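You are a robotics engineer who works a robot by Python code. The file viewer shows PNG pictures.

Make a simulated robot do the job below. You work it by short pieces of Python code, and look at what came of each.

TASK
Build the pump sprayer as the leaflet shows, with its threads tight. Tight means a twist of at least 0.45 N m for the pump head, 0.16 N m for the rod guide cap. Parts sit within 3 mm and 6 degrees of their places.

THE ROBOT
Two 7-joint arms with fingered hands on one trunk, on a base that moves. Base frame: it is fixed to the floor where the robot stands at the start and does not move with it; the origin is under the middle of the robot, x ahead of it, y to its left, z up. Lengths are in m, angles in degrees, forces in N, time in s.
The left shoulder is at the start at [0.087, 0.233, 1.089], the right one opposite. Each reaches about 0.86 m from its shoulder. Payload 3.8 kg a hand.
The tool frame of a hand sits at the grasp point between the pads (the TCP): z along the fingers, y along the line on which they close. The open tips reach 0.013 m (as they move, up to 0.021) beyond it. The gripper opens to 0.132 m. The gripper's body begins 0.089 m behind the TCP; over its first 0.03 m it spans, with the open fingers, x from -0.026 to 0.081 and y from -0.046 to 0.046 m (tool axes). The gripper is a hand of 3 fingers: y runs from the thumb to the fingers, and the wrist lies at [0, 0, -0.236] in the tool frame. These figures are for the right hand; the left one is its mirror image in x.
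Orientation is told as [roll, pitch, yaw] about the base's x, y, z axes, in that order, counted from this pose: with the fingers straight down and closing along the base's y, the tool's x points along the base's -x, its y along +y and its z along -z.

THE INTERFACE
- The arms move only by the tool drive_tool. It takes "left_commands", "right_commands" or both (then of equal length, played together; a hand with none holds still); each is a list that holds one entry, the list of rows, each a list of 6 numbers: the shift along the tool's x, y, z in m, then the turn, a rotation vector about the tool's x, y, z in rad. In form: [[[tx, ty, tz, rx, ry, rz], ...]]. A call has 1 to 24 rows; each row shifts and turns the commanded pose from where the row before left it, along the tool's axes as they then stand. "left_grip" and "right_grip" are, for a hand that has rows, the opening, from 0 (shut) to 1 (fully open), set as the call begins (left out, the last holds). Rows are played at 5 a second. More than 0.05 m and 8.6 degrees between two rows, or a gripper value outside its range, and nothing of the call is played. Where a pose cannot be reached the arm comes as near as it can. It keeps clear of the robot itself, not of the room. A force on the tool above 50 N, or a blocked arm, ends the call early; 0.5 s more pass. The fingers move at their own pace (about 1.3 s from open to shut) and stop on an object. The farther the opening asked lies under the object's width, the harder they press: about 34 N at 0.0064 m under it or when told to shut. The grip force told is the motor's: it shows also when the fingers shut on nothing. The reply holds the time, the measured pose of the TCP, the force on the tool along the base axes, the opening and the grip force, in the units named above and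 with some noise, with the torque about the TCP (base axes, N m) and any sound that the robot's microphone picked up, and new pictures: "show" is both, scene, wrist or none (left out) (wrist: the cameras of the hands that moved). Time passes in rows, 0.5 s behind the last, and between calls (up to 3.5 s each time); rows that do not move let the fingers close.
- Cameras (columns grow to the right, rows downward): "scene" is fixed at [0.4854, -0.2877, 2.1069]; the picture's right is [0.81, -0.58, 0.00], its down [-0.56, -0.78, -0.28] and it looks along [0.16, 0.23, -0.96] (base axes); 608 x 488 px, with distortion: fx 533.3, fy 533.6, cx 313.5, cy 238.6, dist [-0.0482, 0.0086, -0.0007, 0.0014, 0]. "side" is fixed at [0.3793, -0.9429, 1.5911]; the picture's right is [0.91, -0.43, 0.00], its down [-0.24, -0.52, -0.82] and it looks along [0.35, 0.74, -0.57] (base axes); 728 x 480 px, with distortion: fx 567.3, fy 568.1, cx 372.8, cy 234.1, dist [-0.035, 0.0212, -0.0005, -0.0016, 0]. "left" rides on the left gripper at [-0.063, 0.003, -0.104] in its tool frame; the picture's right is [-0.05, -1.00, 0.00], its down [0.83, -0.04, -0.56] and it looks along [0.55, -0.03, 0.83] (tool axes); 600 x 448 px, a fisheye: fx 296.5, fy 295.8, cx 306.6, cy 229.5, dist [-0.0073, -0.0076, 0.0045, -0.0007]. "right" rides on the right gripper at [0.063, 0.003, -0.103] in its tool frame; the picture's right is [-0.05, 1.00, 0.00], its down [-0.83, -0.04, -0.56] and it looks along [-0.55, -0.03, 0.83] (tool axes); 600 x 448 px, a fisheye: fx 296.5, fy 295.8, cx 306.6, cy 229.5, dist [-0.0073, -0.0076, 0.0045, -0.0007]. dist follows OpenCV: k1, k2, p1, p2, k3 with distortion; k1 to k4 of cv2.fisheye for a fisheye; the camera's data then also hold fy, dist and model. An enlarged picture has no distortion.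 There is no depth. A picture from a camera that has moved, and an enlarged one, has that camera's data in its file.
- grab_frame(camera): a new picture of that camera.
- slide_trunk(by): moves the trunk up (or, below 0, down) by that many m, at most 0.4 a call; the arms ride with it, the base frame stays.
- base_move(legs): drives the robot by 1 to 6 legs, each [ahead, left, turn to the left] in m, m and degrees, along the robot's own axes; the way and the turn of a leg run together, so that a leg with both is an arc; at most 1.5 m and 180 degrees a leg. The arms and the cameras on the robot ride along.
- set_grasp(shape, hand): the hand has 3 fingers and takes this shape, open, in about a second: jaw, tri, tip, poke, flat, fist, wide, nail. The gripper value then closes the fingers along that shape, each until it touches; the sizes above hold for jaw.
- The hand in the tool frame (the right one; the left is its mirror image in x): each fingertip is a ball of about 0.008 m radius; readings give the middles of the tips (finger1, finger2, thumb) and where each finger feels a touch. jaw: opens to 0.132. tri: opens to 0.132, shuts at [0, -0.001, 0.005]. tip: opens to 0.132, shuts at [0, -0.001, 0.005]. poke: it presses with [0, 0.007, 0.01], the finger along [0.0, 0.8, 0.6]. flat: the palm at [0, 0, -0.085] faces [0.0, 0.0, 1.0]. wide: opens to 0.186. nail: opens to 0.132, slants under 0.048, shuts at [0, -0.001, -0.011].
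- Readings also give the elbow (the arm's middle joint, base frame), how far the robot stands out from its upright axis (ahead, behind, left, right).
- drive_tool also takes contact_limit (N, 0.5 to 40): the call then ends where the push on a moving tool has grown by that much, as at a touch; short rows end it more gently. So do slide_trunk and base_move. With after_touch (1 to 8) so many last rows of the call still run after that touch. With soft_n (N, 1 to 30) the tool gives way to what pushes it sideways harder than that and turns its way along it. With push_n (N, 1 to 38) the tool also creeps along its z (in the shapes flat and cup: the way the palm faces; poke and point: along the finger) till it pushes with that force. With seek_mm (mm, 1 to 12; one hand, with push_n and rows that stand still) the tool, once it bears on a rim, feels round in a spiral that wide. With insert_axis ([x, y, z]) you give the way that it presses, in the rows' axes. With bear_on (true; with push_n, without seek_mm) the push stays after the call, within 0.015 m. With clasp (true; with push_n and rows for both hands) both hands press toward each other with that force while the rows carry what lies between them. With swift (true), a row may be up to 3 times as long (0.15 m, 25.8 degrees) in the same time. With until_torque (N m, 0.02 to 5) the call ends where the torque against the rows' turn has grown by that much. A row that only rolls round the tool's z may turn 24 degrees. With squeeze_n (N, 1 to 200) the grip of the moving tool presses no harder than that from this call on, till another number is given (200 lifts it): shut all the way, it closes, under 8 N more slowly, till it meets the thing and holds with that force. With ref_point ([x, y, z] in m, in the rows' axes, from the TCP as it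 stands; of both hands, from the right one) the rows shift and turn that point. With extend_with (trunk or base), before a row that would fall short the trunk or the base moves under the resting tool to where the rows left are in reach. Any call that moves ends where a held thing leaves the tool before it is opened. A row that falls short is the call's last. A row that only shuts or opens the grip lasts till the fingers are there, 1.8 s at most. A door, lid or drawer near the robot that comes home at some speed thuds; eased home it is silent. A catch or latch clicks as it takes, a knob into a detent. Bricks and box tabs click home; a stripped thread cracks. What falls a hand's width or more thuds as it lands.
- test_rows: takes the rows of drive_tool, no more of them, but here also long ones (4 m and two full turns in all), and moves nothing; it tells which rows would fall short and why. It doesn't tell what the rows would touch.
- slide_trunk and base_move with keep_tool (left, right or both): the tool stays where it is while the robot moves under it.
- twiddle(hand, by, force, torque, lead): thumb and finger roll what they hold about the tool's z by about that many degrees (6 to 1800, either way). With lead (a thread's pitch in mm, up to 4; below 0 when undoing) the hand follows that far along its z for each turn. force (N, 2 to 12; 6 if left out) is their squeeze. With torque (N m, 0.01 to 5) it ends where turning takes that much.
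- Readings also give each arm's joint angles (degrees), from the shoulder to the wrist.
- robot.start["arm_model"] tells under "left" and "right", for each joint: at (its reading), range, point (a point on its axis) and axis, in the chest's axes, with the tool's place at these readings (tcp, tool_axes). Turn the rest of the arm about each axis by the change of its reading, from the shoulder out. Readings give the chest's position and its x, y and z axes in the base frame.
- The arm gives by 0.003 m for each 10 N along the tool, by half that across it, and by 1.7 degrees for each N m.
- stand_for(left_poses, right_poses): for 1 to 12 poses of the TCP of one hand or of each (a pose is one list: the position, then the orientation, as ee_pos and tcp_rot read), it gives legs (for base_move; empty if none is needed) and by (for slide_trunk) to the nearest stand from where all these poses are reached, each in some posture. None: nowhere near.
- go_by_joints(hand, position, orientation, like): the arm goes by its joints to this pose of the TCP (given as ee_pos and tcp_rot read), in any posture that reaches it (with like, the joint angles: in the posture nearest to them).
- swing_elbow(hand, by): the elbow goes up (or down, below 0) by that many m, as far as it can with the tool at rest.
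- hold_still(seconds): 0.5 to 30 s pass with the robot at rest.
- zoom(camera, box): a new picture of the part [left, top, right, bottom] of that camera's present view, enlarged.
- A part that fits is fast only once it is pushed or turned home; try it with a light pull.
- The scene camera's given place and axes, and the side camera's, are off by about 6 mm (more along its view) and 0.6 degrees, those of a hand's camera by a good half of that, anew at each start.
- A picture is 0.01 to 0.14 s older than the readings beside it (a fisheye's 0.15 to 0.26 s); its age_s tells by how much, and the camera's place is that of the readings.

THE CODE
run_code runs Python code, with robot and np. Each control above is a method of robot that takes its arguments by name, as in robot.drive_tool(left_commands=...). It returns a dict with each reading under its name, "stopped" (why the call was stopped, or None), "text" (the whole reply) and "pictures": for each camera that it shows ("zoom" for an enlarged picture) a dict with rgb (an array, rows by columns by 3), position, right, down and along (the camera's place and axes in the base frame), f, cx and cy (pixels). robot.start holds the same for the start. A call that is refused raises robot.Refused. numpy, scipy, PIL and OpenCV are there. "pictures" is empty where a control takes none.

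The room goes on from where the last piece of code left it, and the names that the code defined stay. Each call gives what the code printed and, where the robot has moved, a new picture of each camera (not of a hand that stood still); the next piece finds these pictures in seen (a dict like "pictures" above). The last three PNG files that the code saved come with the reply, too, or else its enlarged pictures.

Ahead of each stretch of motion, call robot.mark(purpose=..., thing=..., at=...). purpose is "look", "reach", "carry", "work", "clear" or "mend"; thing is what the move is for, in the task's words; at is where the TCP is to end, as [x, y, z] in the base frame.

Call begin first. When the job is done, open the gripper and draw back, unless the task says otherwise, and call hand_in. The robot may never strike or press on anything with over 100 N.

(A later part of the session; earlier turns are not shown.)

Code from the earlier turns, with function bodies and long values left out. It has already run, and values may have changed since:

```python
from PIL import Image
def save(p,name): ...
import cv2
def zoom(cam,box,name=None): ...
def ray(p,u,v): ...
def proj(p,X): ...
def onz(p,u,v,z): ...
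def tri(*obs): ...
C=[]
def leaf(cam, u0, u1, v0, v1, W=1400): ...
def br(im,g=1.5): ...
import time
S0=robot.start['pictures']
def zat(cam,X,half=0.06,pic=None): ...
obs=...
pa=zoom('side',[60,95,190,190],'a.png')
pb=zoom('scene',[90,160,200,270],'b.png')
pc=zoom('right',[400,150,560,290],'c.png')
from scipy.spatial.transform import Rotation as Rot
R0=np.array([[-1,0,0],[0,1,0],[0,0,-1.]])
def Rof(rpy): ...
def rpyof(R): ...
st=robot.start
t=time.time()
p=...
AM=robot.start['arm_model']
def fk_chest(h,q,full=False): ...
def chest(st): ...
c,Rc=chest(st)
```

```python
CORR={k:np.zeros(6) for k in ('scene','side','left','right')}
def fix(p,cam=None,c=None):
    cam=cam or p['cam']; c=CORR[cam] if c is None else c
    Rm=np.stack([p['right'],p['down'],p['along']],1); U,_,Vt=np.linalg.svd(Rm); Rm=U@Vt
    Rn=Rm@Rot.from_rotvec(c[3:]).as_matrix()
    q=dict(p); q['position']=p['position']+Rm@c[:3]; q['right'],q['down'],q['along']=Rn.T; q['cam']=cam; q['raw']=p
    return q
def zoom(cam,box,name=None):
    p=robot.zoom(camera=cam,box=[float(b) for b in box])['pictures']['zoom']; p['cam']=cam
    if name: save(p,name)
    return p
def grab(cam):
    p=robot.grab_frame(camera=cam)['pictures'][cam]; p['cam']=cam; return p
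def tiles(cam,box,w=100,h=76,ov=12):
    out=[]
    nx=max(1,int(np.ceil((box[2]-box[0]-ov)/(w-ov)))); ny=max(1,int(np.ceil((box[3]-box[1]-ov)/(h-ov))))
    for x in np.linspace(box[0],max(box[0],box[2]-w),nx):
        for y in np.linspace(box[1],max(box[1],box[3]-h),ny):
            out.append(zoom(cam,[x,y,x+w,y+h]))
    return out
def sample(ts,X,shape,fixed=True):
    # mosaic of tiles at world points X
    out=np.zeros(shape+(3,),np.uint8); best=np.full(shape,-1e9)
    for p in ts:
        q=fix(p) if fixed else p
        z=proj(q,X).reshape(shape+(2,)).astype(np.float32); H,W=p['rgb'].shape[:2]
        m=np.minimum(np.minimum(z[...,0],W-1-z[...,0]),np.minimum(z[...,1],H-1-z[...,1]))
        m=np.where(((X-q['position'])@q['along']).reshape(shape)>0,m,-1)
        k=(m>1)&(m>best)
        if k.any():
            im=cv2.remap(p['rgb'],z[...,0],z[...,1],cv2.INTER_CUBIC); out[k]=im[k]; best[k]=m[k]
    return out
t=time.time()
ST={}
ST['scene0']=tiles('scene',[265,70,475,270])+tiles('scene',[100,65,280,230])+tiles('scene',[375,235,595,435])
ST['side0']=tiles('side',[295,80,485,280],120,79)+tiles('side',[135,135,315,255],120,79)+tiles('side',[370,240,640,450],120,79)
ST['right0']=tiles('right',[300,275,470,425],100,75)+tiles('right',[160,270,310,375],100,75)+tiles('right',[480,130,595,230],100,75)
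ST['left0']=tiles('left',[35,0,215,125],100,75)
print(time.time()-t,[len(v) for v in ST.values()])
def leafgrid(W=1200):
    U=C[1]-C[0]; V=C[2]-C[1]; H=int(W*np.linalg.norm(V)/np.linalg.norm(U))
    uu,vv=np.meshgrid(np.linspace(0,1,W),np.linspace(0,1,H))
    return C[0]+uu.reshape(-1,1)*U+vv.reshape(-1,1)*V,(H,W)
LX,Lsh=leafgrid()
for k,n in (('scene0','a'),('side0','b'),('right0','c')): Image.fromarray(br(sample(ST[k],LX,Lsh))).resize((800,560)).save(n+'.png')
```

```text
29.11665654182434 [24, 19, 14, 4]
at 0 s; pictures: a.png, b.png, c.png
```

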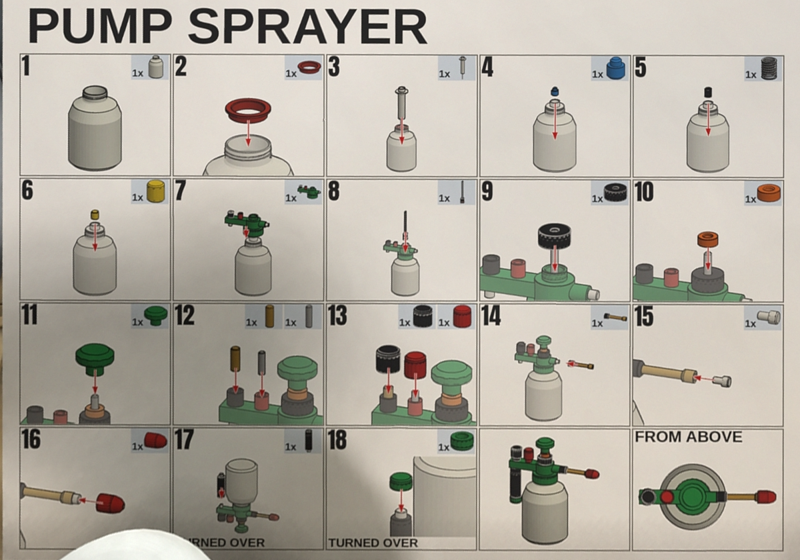

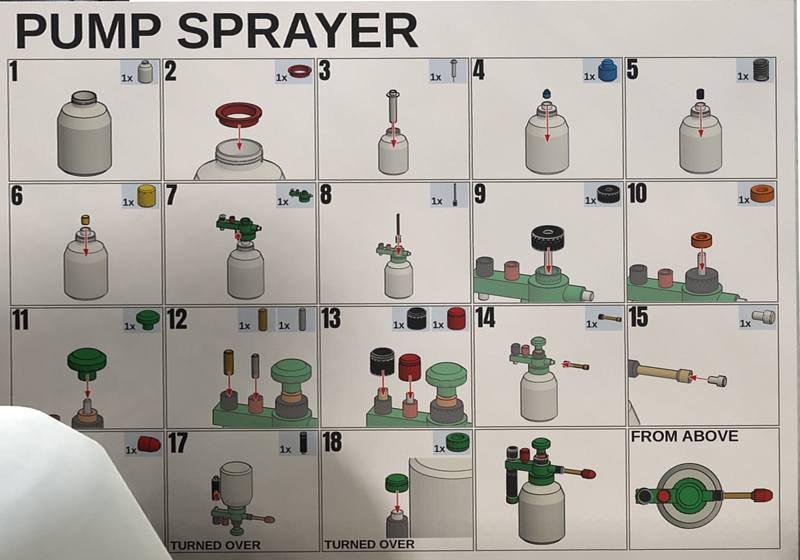

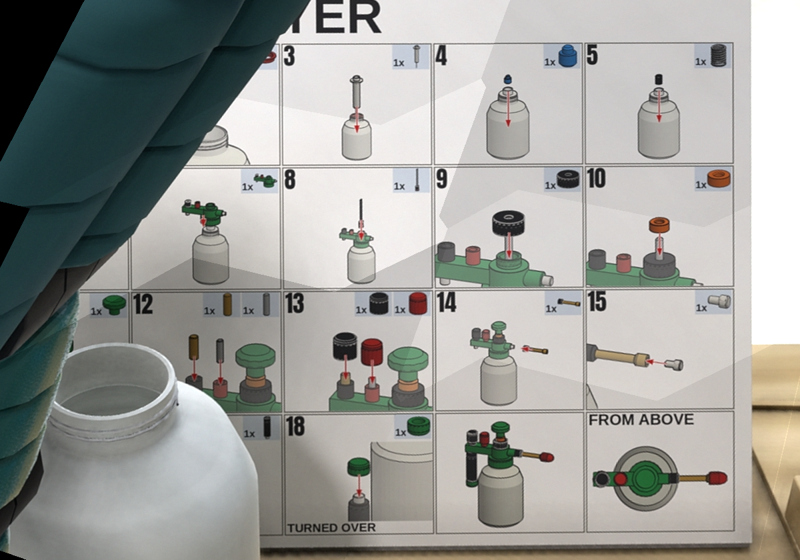

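```python
from scipy.optimize import least_squares
def hp(im):
    g=cv2.cvtColor(im,cv2.COLOR_RGB2GRAY).astype(np.float32)+3
    return cv2.GaussianBlur(g,(0,0),1.2)/cv2.GaussianBlur(g,(0,0),12)
REF=sample(ST['scene0'],LX,Lsh); REFh=hp(REF)
def u8(h): return np.clip(h*170,0,255).astype(np.uint8)
mask=np.zeros(Lsh,np.uint8); mask[25:-25,25:-25]=255; mask[760:,50:350]=0
FE=cv2.goodFeaturesToTrack(u8(REFh),260,0.03,32,mask=mask,blockSize=15).reshape(-1,2).round().astype(int)
sift=cv2.SIFT_create(); kR,dR=sift.detectAndCompute(u8(REFh),None)
def leafX(ab): 
    ab=np.atleast_2d(ab); return C[0]+ab[:,:1]/(Lsh[1]-1)*(C[1]-C[0])+ab[:,1:]/(Lsh[0]-1)*(C[2]-C[1])
def camxy(p,X):
    # normalised direction, in the camera's own frame, of world points X as seen in the (fixed) picture p
    d=np.atleast_2d(X)-p['position']; c=np.stack([d@p['right'],d@p['down'],d@p['along']],-1); return c/np.linalg.norm(c,axis=1,keepdims=True)
OBS={}  # station -> {point id: dir}
def match_leaf(key):
    ts=ST[key]; im=sample(ts,LX,Lsh); h=hp(im)
    k,d=sift.detectAndCompute(u8(h),None)
    m=[a for a,b in cv2.BFMatcher().knnMatch(dR,d,k=2) if a.distance<0.75*b.distance]
    A=np.float32([kR[a.queryIdx].pt for a in m]);B=np.float32([k[a.trainIdx].pt for a in m])
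    ok=np.linalg.norm(A-B,axis=1)<130
    Hm,inl=cv2.findHomography(A[ok],B[ok],cv2.RANSAC,3)
    w=cv2.warpPerspective(h,Hm,Lsh[::-1],flags=cv2.INTER_CUBIC|cv2.WARP_INVERSE_MAP)
    o={};p=fix(ts[0]);dd=[]
    for i,(x,y) in enumerate(FE):
        if x<26 or y<26 or x>Lsh[1]-27 or y>Lsh[0]-27: continue
        r=cv2.matchTemplate(w[y-25:y+26,x-25:x+26],REFh[y-20:y+21,x-20:x+21],cv2.TM_CCOEFF_NORMED)
        j=np.unravel_index(r.argmax(),r.shape)
        if r[j]<0.85 or min(j)==0 or max(j)==10: continue
        sy=0.5*(r[j[0]-1,j[1]]-r[j[0]+1,j[1]])/(r[j[0]-1,j[1]]-2*r[j]+r[j[0]+1,j[1]]); sx=0.5*(r[j[0],j[1]-1]-r[j[0],j[1]+1])/(r[j[0],j[1]-1]-2*r[j]+r[j[0],j[1]+1])
        q=np.array([x+j[1]-5+sx,y+j[0]-5+sy]); dd.append(q-[x,y])
        q=cv2.perspectiveTransform(q.reshape(1,1,2),Hm).reshape(2)
        o['L%d'%i]=camxy(p,leafX(q))[0]
    OBS.setdefault(key,{}).update(o); print(key,inl.sum(),len(o),np.std(dd,0))
for k in ('scene0','side0','right0'): match_leaf(k)
# repeatability of zoom geometry
a=zoom('scene',[320,130,420,206]); b=zoom('scene',[350,150,450,226]); c_=zoom('scene',[320,130,420,206])
ia,ib,ic=[hp(sample([z],LX,Lsh)) for z in (a,b,c_)]
mk=(sample([a],LX,Lsh).sum(2)>0)&(sample([b],LX,Lsh).sum(2)>0); ys,xs=np.nonzero(mk); y,x=int(ys.mean()),int(xs.mean())
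for j in (ib,ic): print(cv2.phaseCorrelate(ia[y-50:y+50,x-50:x+50],j[y-50:y+50,x-50:x+50],cv2.createHanningWindow((100,100),cv2.CV_32F)))
print(a['f'],a['cx'],a['cy'],b['f'],b['cx'],b['cy'])
```

```text
scene0 2313 192 [0.0139 0.012 ]
side0 1337 185 [0.1465 0.1817]
right0 1001 129 [0.1396 0.2169]
((-0.30100475157951934, 0.47481608980166357), 1.009747317123413)
((-0.20659140799942577, -0.32061445582034764), 0.8055097423553467)
3233.3 -39.3 671.9 3227.8 -221.0 549.9
at 0 s; pictures: 110_zoom.png, 111_zoom.png, 112_zoom.png
```

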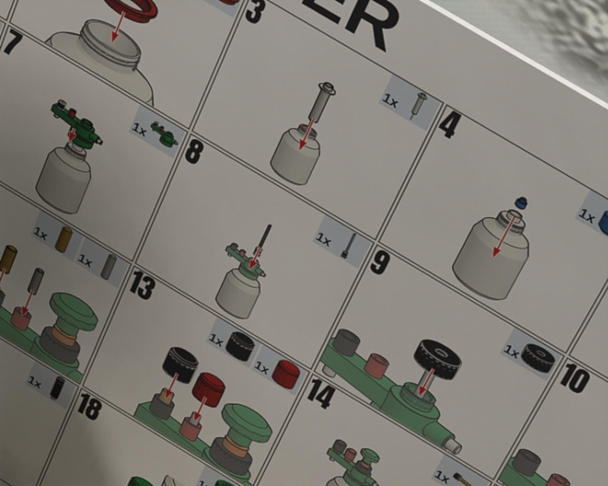

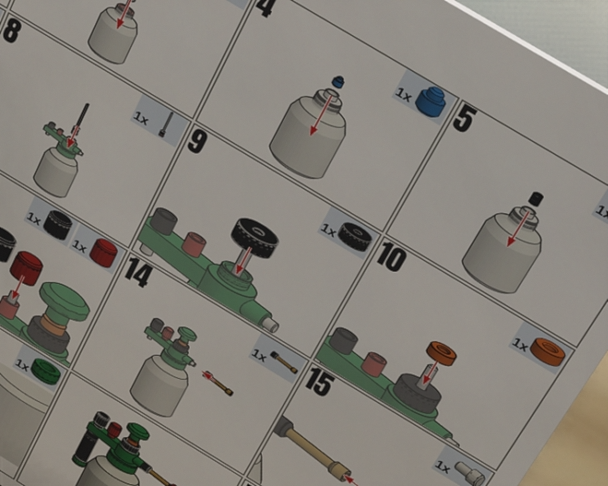

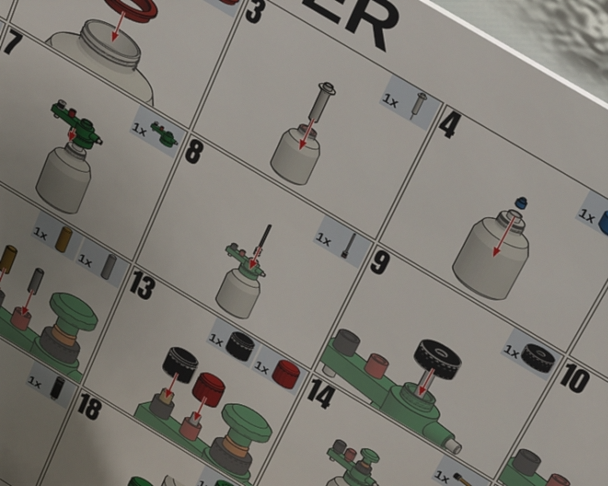

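```python
KNOWN={}
def addobs(key,pid,p,u,v):
    # p: picture (raw or fixed) of that station
    OBS.setdefault(key,{})[pid]=camxy(p,p['position']+ray(p,u,v))[0]
pa['cam']='side';pb['cam']='scene';pc['cam']='right'
KNOWN['lthumb0']=(np.array(st['left_ee_pos'])+Rof(st['left_tcp_rot'])@np.array(st['left_fingertips'][2]),0.0012)
KNOWN['rthumb0']=(np.array(st['right_ee_pos'])+Rof(st['right_tcp_rot'])@np.array(st['right_fingertips'][2]),0.0015)
addobs('side0','lthumb0',pa,466,254); addobs('scene0','lthumb0',pb,389,411); addobs('side0','rthumb0',pa,307,392); addobs('right0','lthumb0',pc,447,244)
PTS={}; SC={}
def rawpose(key):
    p=ST[key][0]; Rm=np.stack([p['right'],p['down'],p['along']],1); U,_,Vt=np.linalg.svd(Rm); return np.array(p['position']),U@Vt,p['cam']
def bundle(verbose=True):
    keys=[k for k in OBS if OBS[k]]; cams=list(CORR)
    ids={}
    for k in keys:
        for i in OBS[k]: ids.setdefault(i,[]).append(k)
    ids={i:v for i,v in ids.items() if len(v)>1 or i in KNOWN}; il=list(ids); ix={i:n for n,i in enumerate(il)}
    hk=[k for k in keys if rawpose(k)[2] in('left','right')]
    raw={k:rawpose(k) for k in keys}
    D={k:(np.array([ix[i] for i in OBS[k] if i in ix],int),np.array([OBS[k][i] for i in OBS[k] if i in ix]).reshape(-1,3),np.array([(0.3 if i[0]=='L' else (0.35 if i not in KNOWN else 1.0)) for i in OBS[k] if i in ix])*1e-3) for k in keys}
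    def poses(x):
        out={}
        for k in keys:
            o,Rm,cam=raw[k]; c=x[6*cams.index(cam):][:6].copy()
            if k in hk: c=c+x[24+6*hk.index(k):][:6]
            out[k]=(o+Rm@c[:3],Rm@Rot.from_rotvec(c[3:]).as_matrix())
        return out
    def points(P):
        A=np.zeros((len(il),3,3));b=np.zeros((len(il),3))
        for k in keys:
            j,d,s=D[k]; o,Rm=P[k]; d=d@Rm.T; M=(np.eye(3)-d[:,:,None]*d[:,None,:])/s[:,None,None]**2
            A[j]+=M; b[j]+=M@o
        for i,(X,s) in KNOWN.items():
            if i in ix: A[ix[i]]+=np.eye(3)/s**2; b[ix[i]]+=X/s**2
        return np.linalg.solve(A,b[...,None])[...,0]
    def res(x,det=False):
        P=poses(x); X=points(P); r=[];dd={}
        for k in keys:
            j,d,s=D[k]; o,Rm=P[k]; e=np.cross(X[j]-o,d@Rm.T); dd[k]=np.linalg.norm(e,axis=1); r.append((e/s[:,None]).ravel())
        for i,(Y,s) in KNOWN.items():
            if i in ix: r.append((X[ix[i]]-Y)/s); dd[i]=X[ix[i]]-Y
        for n,cam in enumerate(cams):
            f=1 if cam in('scene','side') else 0.55
            r.append(x[6*n:6*n+3]/(0.006*f)); r.append(x[6*n+3:6*n+6]/(0.009*f))
        for n in range(len(hk)): r.append(x[24+6*n:][:3]/0.0004); r.append(x[24+6*n+3:][:3]/0.0012)
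        return (X,dd) if det else np.concatenate(r)
    x0=np.concatenate([CORR[c] for c in cams]+[SC.get(k,np.zeros(6)) for k in hk])
    s=least_squares(res,x0,x_scale=1e-3,loss='soft_l1',f_scale=2.5,max_nfev=60)
    X,dd=res(s.x,True)
    for n,cam in enumerate(cams): CORR[cam]=s.x[6*n:6*n+6]
    for n,k in enumerate(hk): SC[k]=s.x[24+6*n:][:6]
    for i in il: PTS[i]=X[ix[i]]
    if verbose:
        cov=np.linalg.inv(s.jac.T@s.jac); sd=np.sqrt(np.diag(cov))
        for n,cam in enumerate(cams): print(cam,(CORR[cam][:3]*1000).round(1),np.degrees(CORR[cam][3:]).round(2),'sd',(sd[6*n:][:3]*1000).round(1),np.degrees(sd[6*n+3:][:3]).round(2))
        for k in keys:
            if len(dd[k]): print(k,len(dd[k]),'med %.2f max %.2f mm'%(np.median(dd[k])*1e3,dd[k].max()*1e3),((SC[k][:3]*1e3).round(1),np.degrees(SC[k][3:]).round(2)) if k in hk else '')
        for i in KNOWN:
            if i in dd: print(i,(dd[i]*1e3).round(1))
bundle()
Lp=np.array([v for k,v in PTS.items() if k[0]=='L']); m=Lp.mean(0); _,sv,Vt=np.linalg.svd(Lp-m); print(Vt[2],sv/np.sqrt(len(Lp)),np.degrees(np.arctan2(Vt[2][1],Vt[2][0])))
TH=np.radians(21.0); Uv=np.array([np.cos(TH),np.sin(TH),0]); Vv=np.array([-np.sin(TH),np.cos(TH),0]); Zv=np.array([0,0,1.])
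def ortho(ts,cen,hu,hv,res=0.0004,z=None):
    cen=np.array(cen,float)
    if z is not None: cen[2]=z
    a,b=np.meshgrid(np.arange(hv,-hv,-res),np.arange(hu,-hu,-res))
    X=cen+a.reshape(-1,1)*Vv+b.reshape(-1,1)*Uv
    return sample(ts,X,a.shape)
ims=[ortho(ST[k],[0.58,0.37,0.855],0.17,0.2,0.0006) for k in ('scene0','side0','right0','left0')]
Image.fromarray(br(np.vstack([np.hstack(ims[:2]),np.hstack(ims[2:])]),1.3)).save('a.png')
ims=[ortho(ST[k],[0.88,-0.40,0.855],0.17,0.2,0.0006) for k in ('scene0','side0','right0')]
Image.fromarray(br(np.vstack([np.hstack(ims[:2]),np.hstack([ims[2],ims[2]*0])]),1.3)).save('b.png')
```

```text
scene [-4.9 -4.  -0.9] [ 0.6  -0.04 -0.86] sd [3.5 3.1 3.8] [0.18 0.19 0.21]
side [-0.3 -0.5 -0.2] [ 0.27  0.04 -0.12] sd [3.5 3.  4. ] [0.17 0.18 0.22]
left [ 0. -0. -0.] [-0. -0.  0.] sd [3.3 3.3 3.3] [0.28 0.28 0.28]
right [-0.8  0.9  1.1] [ 0.27 -0.22  0.23] sd [1.8 1.6 1.4] [0.22 0.19 0.19]
scene0 186 med 0.03 max 0.62 mm 
side0 187 med 0.03 max 1.08 mm 
right0 130 med 0.04 max 0.89 mm (array([-0.,  0.,  0.]), array([ 0.01, -0.01,  0.01]))
lthumb0 [-0.2  0.   0.3]
rthumb0 [ 0.2 -0.2 -0.5]
[-0.8042 -0.3227  0.4992] [0.1095 0.0772 0.0001] -158.13673891443702
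at 0 s; pictures: a.png, b.png
```

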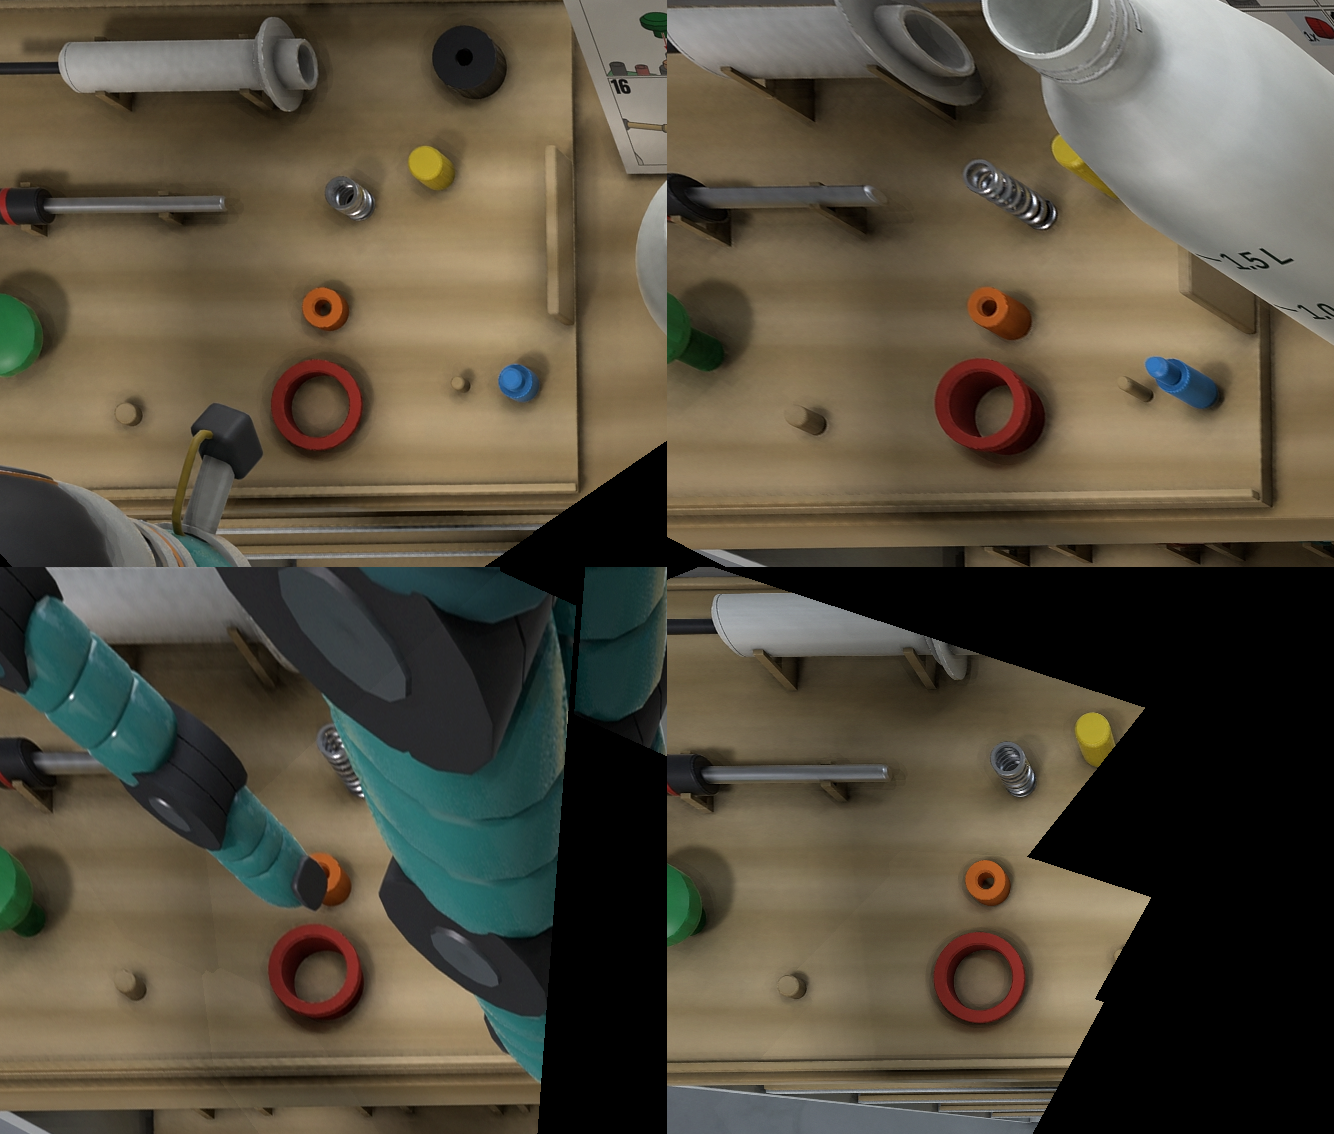

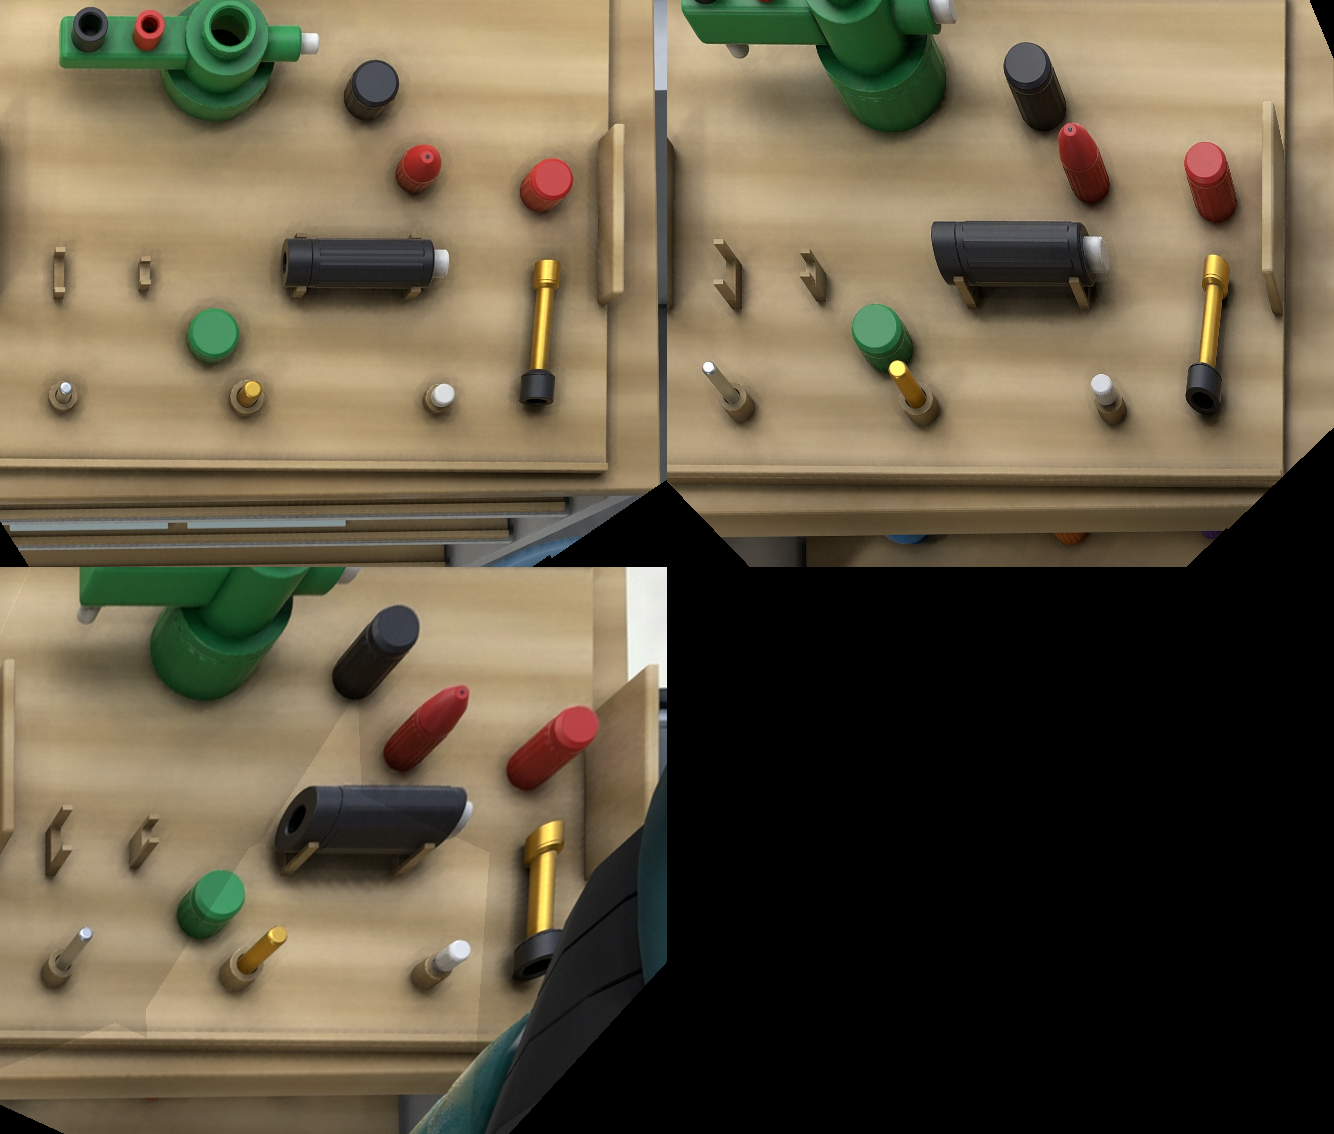

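```python
from scipy.ndimage import map_coordinates, gaussian_filter1d
def basis(n):
    n=np.array(n,float); n/=np.linalg.norm(n); a=Uv if abs(n@Uv)<0.9 else Zv
    e1=a-n*(a@n); e1/=np.linalg.norm(e1); return e1,np.cross(n,e1),n
def circ_edges(ts,c,r,n=(0,0,1),w=0.0012,N=72,arc=None,fixed=True):
    e1,e2,n=basis(n); th=np.linspace(0,2*np.pi,N,endpoint=False)
    if arc is not None: th=np.radians(np.linspace(arc[0],arc[1],N))
    rr=r+np.linspace(-w*1.4,w*1.4,57); dirs=np.cos(th)[:,None]*e1+np.sin(th)[:,None]*e2
    acc=0
    for dt in (-0.3,0,0.3):
        t2=th+dt*(th[1]-th[0]); d2=np.cos(t2)[:,None]*e1+np.sin(t2)[:,None]*e2
        X=(c+d2[:,None,:]*rr[None,:,None]).reshape(-1,3); acc=acc+sample(ts,X,(N,57),fixed).astype(float)
    im=np.sqrt(acc/3+2)
    g=np.linalg.norm(gaussian_filter1d(im,2.0,axis=1,order=1),axis=2)
    g[:,:8]=0;g[:,-8:]=0
    return th,rr,g,dirs
def circ_fit(ts,c,r,n=(0,0,1),w=0.0015,arc=None,fixr=False,it=3):
    c=np.array(c,float); e1,e2,n=basis(n)
    for k in range(it):
        th,rr,g,dirs=circ_edges(ts,c,r,n,w,arc=arc)
        j=g.argmax(1); s=g.max(1); d=rr[j]-r; wt=np.sqrt(np.minimum(s/np.median(s),1.5))*((j>8)&(j<48))
        f=lambda x: wt*(d-x[0]*np.cos(th)-x[1]*np.sin(th)-(0 if fixr else x[2]))/0.0001
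        x=least_squares(f,[0,0,0],loss='cauchy',x_scale=1e-4).x
        c=c+x[0]*e1+x[1]*e2; r=r+(0 if fixr else x[2]); w=max(w*0.6,0.0004)
        inl=np.mean(np.abs(f(x))[wt>0]<1.5)*np.mean(wt>0)
    return c,r,inl
def thumb(ts,c,r,n=(0,0,1),S=200,k=1.8):
    e1,e2,n=basis(n); h=max(r*k,0.007); a,b=np.meshgrid(np.linspace(h,-h,S),np.linspace(h,-h,S))
    im=br(sample(ts,c+a.reshape(-1,1)*e2+b.reshape(-1,1)*e1,(S,S)),1.3).copy()
    for t in np.linspace(0,2*np.pi,24,endpoint=False):
        cv2.circle(im,(int(round((S-1)/2*(1+r/h*np.cos(t)))),int(round((S-1)/2*(1+r/h*np.sin(t))))),1,(0,255,255),-1)
    return im
def sheet(ims,cols,name):
    while len(ims)%cols: ims=ims+[ims[0]*0]
    Image.fromarray(np.vstack([np.hstack(ims[i:i+cols]) for i in range(0,len(ims),cols)])).save(name)
def opix(cen,col,row,hu=0.17,hv=0.2,res=0.0006): return np.array(cen)+(hv-col*res)*Vv+(hu-row*res)*Uv
cl=[0.58,0.37,0.855]; cr=[0.88,-0.40,0.855]
picks={'ring':(cl,0.027,{'scene0':(316,404),'side0':(314,404),'right0':(314,403),'left0':(312,410)}),
'orange':(cl,0.0050,{'scene0':(323,307),'side0':(321,307),'left0':(319,314)}),
'yellow':(cl,0.0095,{'scene0':(425,160),'left0':(426,161)}),
'peg1':(cl,0.0065,{'scene0':(127,412),'side0':(131,417),'right0':(126,412),'left0':(123,419)}),
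'blue':(cl,0.0058,{'scene0':(513,377),'side0':(489,367)}),
'gcap':(cr,0.0125,{'scene0':(213,332),'side0':(208,326),'right0':(221,324)}),
'blk':(cr,0.012,{'scene0':(376,81),'side0':(360,63),'right0':(397,60)}),
'red':(cr,0.0105,{'scene0':(553,178),'side0':(538,161),'right0':(578,157)}),
'noz':(cr,0.0037,{'scene0':(427,157),'side0':(404,130),'right0':(463,125)}),
'steel':(cr,0.003,{'scene0':(66,387),'side0':(42,368),'right0':(86,366)}),
'brass':(cr,0.0047,{'scene0':(253,388),'side0':(231,369),'right0':(278,367)}),
'swirl':(cr,0.0058,{'scene0':(445,393),'side0':(434,384),'right0':(461,383)})}
ims=[];FIT={}
for pid,(cen,r,d) in picks.items():
    for key,(col,row) in d.items():
        c,rf,inl=circ_fit(ST[key],opix(cen,col,row),r,w=0.0013)
        FIT[pid,key]=(c,rf,inl); ims.append(thumb(ST[key],c,rf,S=160)); print(pid,key,round(rf*1e3,2),round(inl,2))
sheet(ims,9,'a.png')
```

```text
ring scene0 27.07 0.75
ring side0 27.15 0.74
ring right0 27.1 0.71
ring left0 27.16 0.82
orange scene0 4.87 0.85
orange side0 4.48 0.35
orange left0 4.94 1.0
yellow scene0 9.86 0.43
yellow left0 9.95 0.47
peg1 scene0 6.26 0.75
peg1 side0 6.6 0.44
peg1 right0 6.65 0.57
peg1 left0 6.26 0.58
blue scene0 6.52 0.6
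blue side0 6.35 0.33
gcap scene0 12.87 0.97
gcap side0 13.05 0.71
gcap right0 13.16 0.57
blk scene0 11.98 0.99
blk side0 12.17 0.86
blk right0 12.42 0.5
red scene0 10.41 1.0
red side0 10.65 0.72
red right0 10.84 0.54
noz scene0 3.69 0.86
noz side0 3.81 0.68
noz right0 4.07 0.36
steel scene0 2.94 0.65
steel side0 3.06 0.61
steel right0 3.28 0.61
brass scene0 4.53 0.57
brass side0 4.83 0.78
brass right0 4.82 0.51
swirl scene0 5.78 0.51
swirl side0 6.27 0.76
swirl right0 5.76 0.53
at 0 s; pictures: a.png
```

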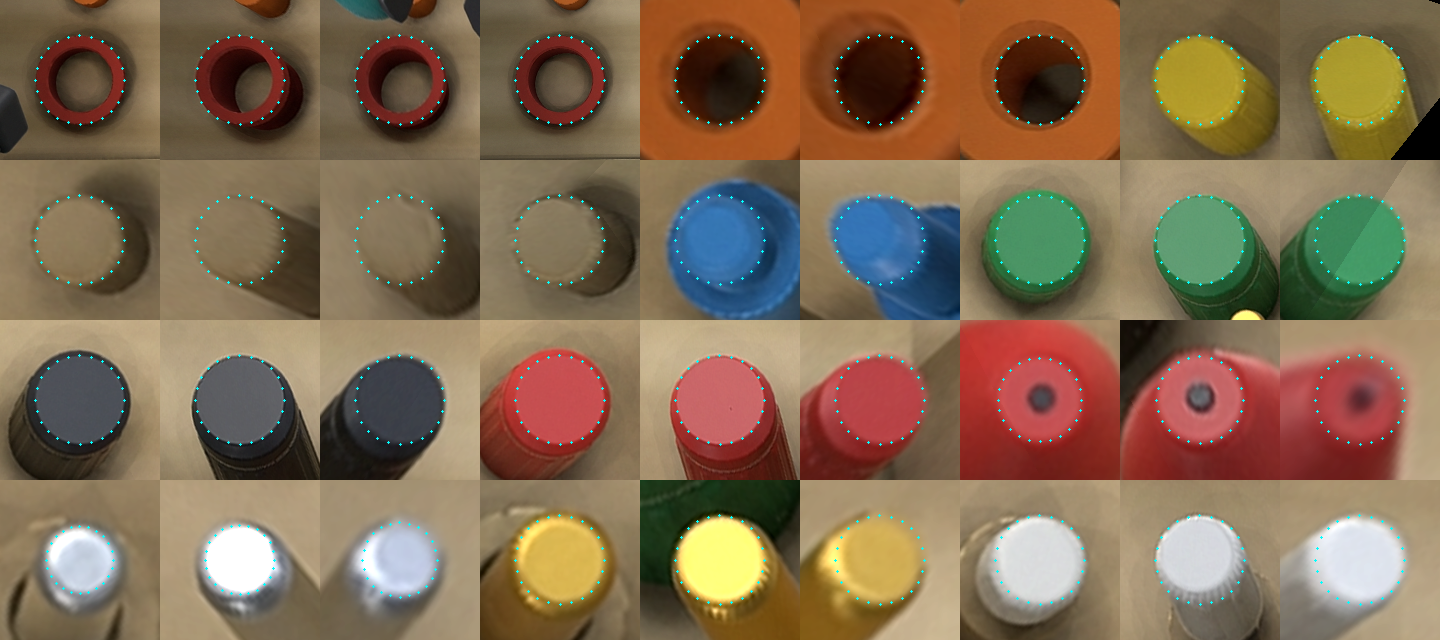

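```python
for (pid,key),(c,rf,inl) in FIT.items():
    if (pid,key) in (('orange','side0'),): continue
    if pid=='blue': continue
    OBS.setdefault(key,{})['p'+pid]=camxy(fix(ST[key][0]),c)[0]
bundle()
Lp=np.array([v for k,v in PTS.items() if k[0]=='L']); m=Lp.mean(0); _,sv,Vt=np.linalg.svd(Lp-m); print(Vt[2],np.degrees(np.arctan2(Vt[2][1],Vt[2][0])))
for k,v in PTS.items():
    if k[0]=='p': print(k,v,round(v@Uv,4),round(v@Vv,4))
c1,r1,i1=circ_fit(ST['scene0'],[0.6635,0.095,1.0163],0.021,w=0.003)
ims=[ortho(ST[k],[0.66,0.11,1.016],0.06,0.06,0.0003) for k in ('scene0','side0','right0')]
sheet(ims,3,'a.png')
```

```text
scene [-3.1 -4.6 -0.6] [ 0.54 -0.15 -0.78] sd [3.2 2.9 3.8] [0.16 0.17 0.17]
side [-0.  -1.3  0.2] [ 0.2  -0.01  0.02] sd [3.1 2.8 3.9] [0.16 0.15 0.19]
left [ 0.9 -1.7 -1.6] [ 0.13  0.06 -0.  ] sd [2.1 2.4 2.3] [0.24 0.22 0.23]
right [-1.3 -0.6  1.7] [ 0.24 -0.17  0.28] sd [1.6 1.4 1.4] [0.19 0.16 0.17]
scene0 197 med 0.03 max 0.66 mm 
side0 196 med 0.03 max 1.62 mm 
right0 139 med 0.04 max 1.84 mm (array([-0., -0.,  0.]), array([ 0.01, -0.01,  0.02]))
left0 4 med 0.05 max 0.07 mm (array([ 0., -0., -0.]), array([ 0.01,  0.  , -0.  ]))
lthumb0 [-0.5  0.   0.2]
rthumb0 [ 0.2 -0.  -0.1]
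[ 0.8032  0.3218 -0.5013] 21.834433784949287
pring [0.5076 0.3532 0.8569] 0.6005 0.1478
porange [0.5635 0.3712 0.8547] 0.6591 0.1447
pyellow [0.6653 0.3385 0.867 ] 0.7424 0.0776
ppeg1 [0.4619 0.4598 0.8536] 0.596 0.2637
pgcap [ 0.824  -0.3435  0.8608] 0.6462 -0.616
pblk [ 0.9939 -0.3792  0.8703] 0.792 -0.7102
pred [ 0.9782 -0.4975  0.8704] 0.7349 -0.815
pnoz [ 0.9606 -0.4227  0.8775] 0.7453 -0.7389
psteel [ 0.7589 -0.2725  0.8744] 0.6108 -0.5263
pbrass [ 0.7973 -0.3759  0.8747] 0.6096 -0.6366
pswirl [ 0.8381 -0.4841  0.8644] 0.6089 -0.7523
at 0 s; pictures: a.png
```

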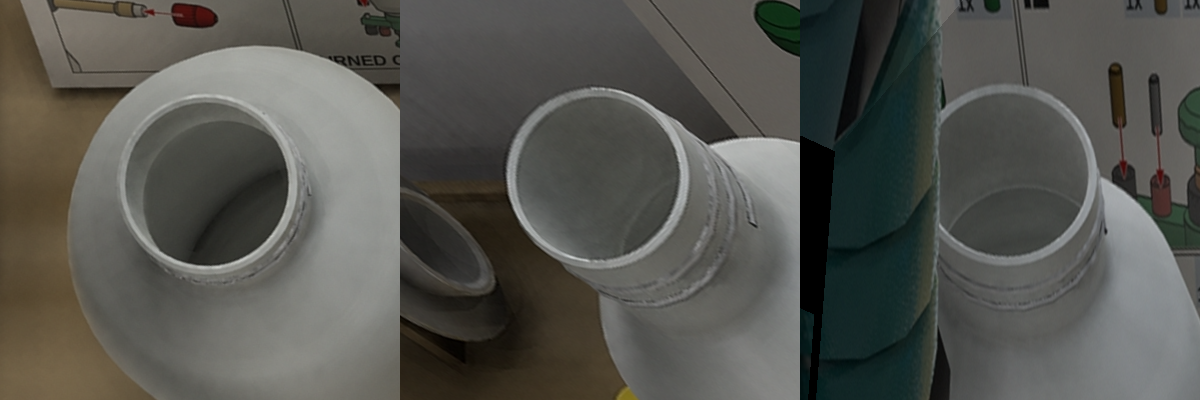

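```python
def B(u,v,z): return u*Uv+v*Vv+z*Zv
def uvz(X): X=np.array(X); return np.array([X@Uv,X@Vv,X[2]])
def trir(os_,ds):
    A=np.zeros((3,3));b=np.zeros(3);Ms=[]
    for o,d in zip(os_,ds):
        d=d/np.linalg.norm(d); M=np.eye(3)-np.outer(d,d);A+=M;b+=M@o;Ms.append(M)
    X=np.linalg.solve(A,b); return X,[round(float(np.linalg.norm(M@(X-o))*1e3),2) for M,o in zip(Ms,os_)]
def circ3(tss,c,r,n=(0,0,1),w=0.002,it=2,arcs=None):
    c=np.array(c,float); n=np.array(n,float)
    for k in range(it):
        f=[circ_fit(ts,c,r,n,w,arc=None if arcs is None else arcs[i]) for i,ts in enumerate(tss)]; os_=[fix(ts[0])['position'] for ts in tss]
        c2,e=trir(os_,[a[0]-o for a,o in zip(f,os_)])
        rs=[a[1]*np.linalg.norm(c2-o)/np.linalg.norm(a[0]-o) for a,o in zip(f,os_)]
        c=c2; r=np.mean(rs); w=max(w*0.5,0.0007)
    return c,r,e,np.round(np.array(rs)*1e3,2),[round(a[2],2) for a in f]
cb=np.array([0.66,0.11,1.016])
os_=[fix(ST[k][0])['position'] for k in ('scene0','side0','right0')]
c,e=trir(os_,[opix(cb,*p,0.06,0.06,0.0003)-o for p,o in zip([(209,185),(197,177),(208,175)],os_)]); print(c,e)
NECK,r,e,rs,inl=circ3([ST['scene0'],ST['side0']],c,0.0245,w=0.0012); print(NECK,uvz(NECK),r,e,rs,inl)
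def sideview(ts,c,ax=(0,0,1),hw=0.03,h0=-0.04,h1=0.02,res=0.0002,tick=0.01,g=1.3):
    # picture on the plane through the axis that faces the camera; the axis points up in the picture
    ax=np.array(ax,float); ax/=np.linalg.norm(ax); o=fix(ts[0])['position']; e=np.cross(c-o,ax); e/=np.linalg.norm(e)
    a,b=np.meshgrid(np.arange(-hw,hw-1e-9,res),np.arange(h1,h0+1e-9,-res))
    im=br(sample(ts,c+a.reshape(-1,1)*e+b.reshape(-1,1)*ax,a.shape),g).copy()
    for x in np.arange(-np.floor(hw/tick+1e-6)*tick,hw,tick):
        for y in np.arange(np.ceil(h0/tick-1e-6)*tick,h1,tick):
            cv2.circle(im,(int(round((x+hw)/res)),int(round((h1-y)/res))),2 if abs(x)<1e-6 and abs(y)<1e-6 else 1,(255,0,255) if abs(x)<1e-6 else (0,255,255),-1)
    return im
Image.fromarray(sideview(ST['side0'],NECK,hw=0.08,h0=-0.22,h1=0.03,res=0.0004)).save('a.png')
P={k[1:]:v for k,v in PTS.items() if k[0]=='p'}
P['blue']=trir(os_[:2],[FIT['blue',k][0]-o for k,o in zip(('scene0','side0'),os_)])[0]; print(uvz(P['blue']))
ims=[sideview(ST['side0'],P[k]) for k in ('ring','orange','blue','yellow','gcap','blk','red','noz','steel','brass','swirl')]
sheet(ims,4,'b.png')
ims=[ortho(ST[k],B(0.72,0.29,0.865),0.13,0.17,0.0004) for k in ('scene0',)]
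sheet([br(i,1.3) for i in ims],1,'c.png')
```

```text
[0.6647 0.1083 1.0187] [0.17, 0.06, 0.18]
[0.6649 0.1092 1.0182] [ 0.6599 -0.1363  1.0182] 0.024436874455768875 [0.03, 0.03] [24.43 24.45] [np.float64(0.96), np.float64(0.78)]
[0.6145 0.0267 0.8669]
at 0 s; pictures: a.png, b.png, c.png
```

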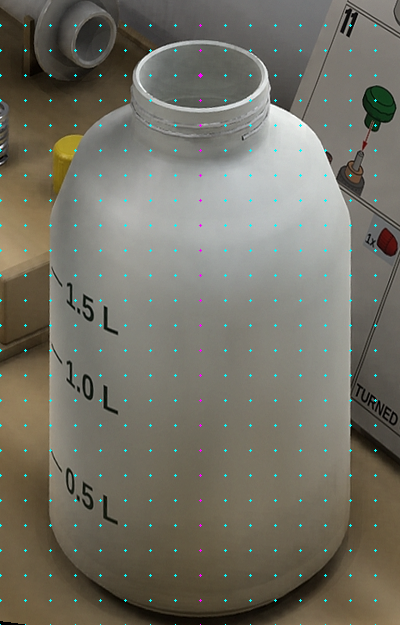

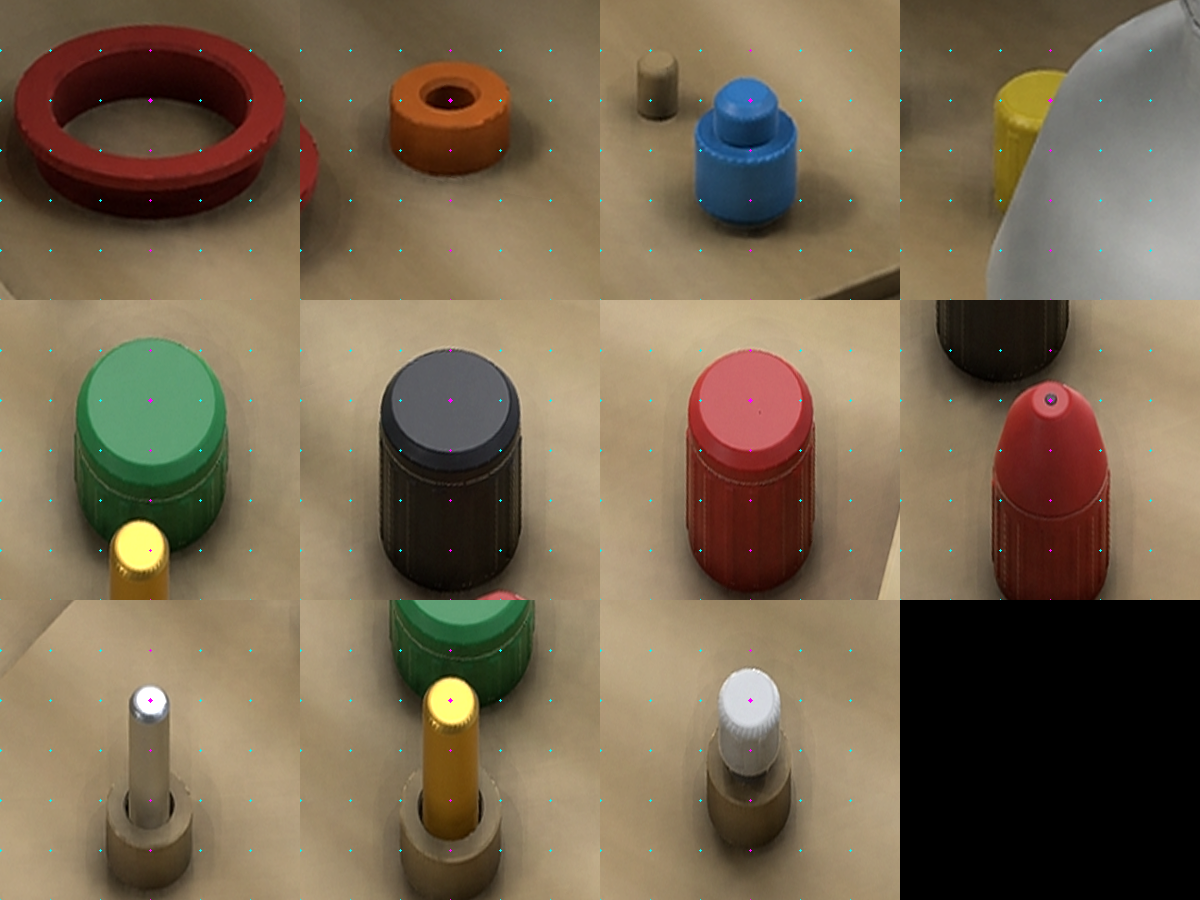

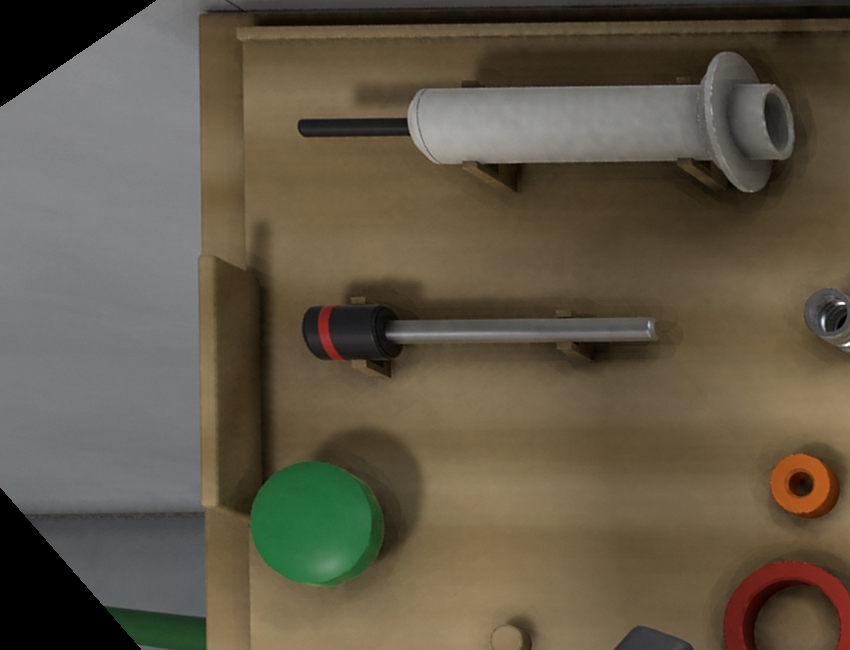

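```python
za=zoom('scene',[0,0,340,200],'a.png'); zb=zoom('side',[90,0,380,200],'b.png'); zc=zoom('right',[440,130,600,448],'c.png')
sc=fix(S0['scene'],'scene')
for px in [(170,58),(88,12),(224,2)]:
    d=ray(sc,*px)
    print(px,[uvz(sc['position']+d*(z-sc['position'][2])/d[2]).round(3) for z in (1.2,1.3,1.4,1.5)])
```

```text
(170, 58) [array([0.731, 0.169, 1.2  ]), array([0.689, 0.102, 1.3  ]), array([0.648, 0.035, 1.4  ]), array([ 0.606, -0.031,  1.5  ])]
(88, 12) [array([0.723, 0.385, 1.2  ]), array([0.682, 0.294, 1.3  ]), array([0.641, 0.204, 1.4  ]), array([0.6  , 0.113, 1.5  ])]
(224, 2) [array([0.901, 0.162, 1.2  ]), array([0.841, 0.096, 1.3  ]), array([0.78, 0.03, 1.4 ]), array([ 0.72 , -0.036,  1.5  ])]
at 0 s; pictures: a.png, b.png, c.png
```

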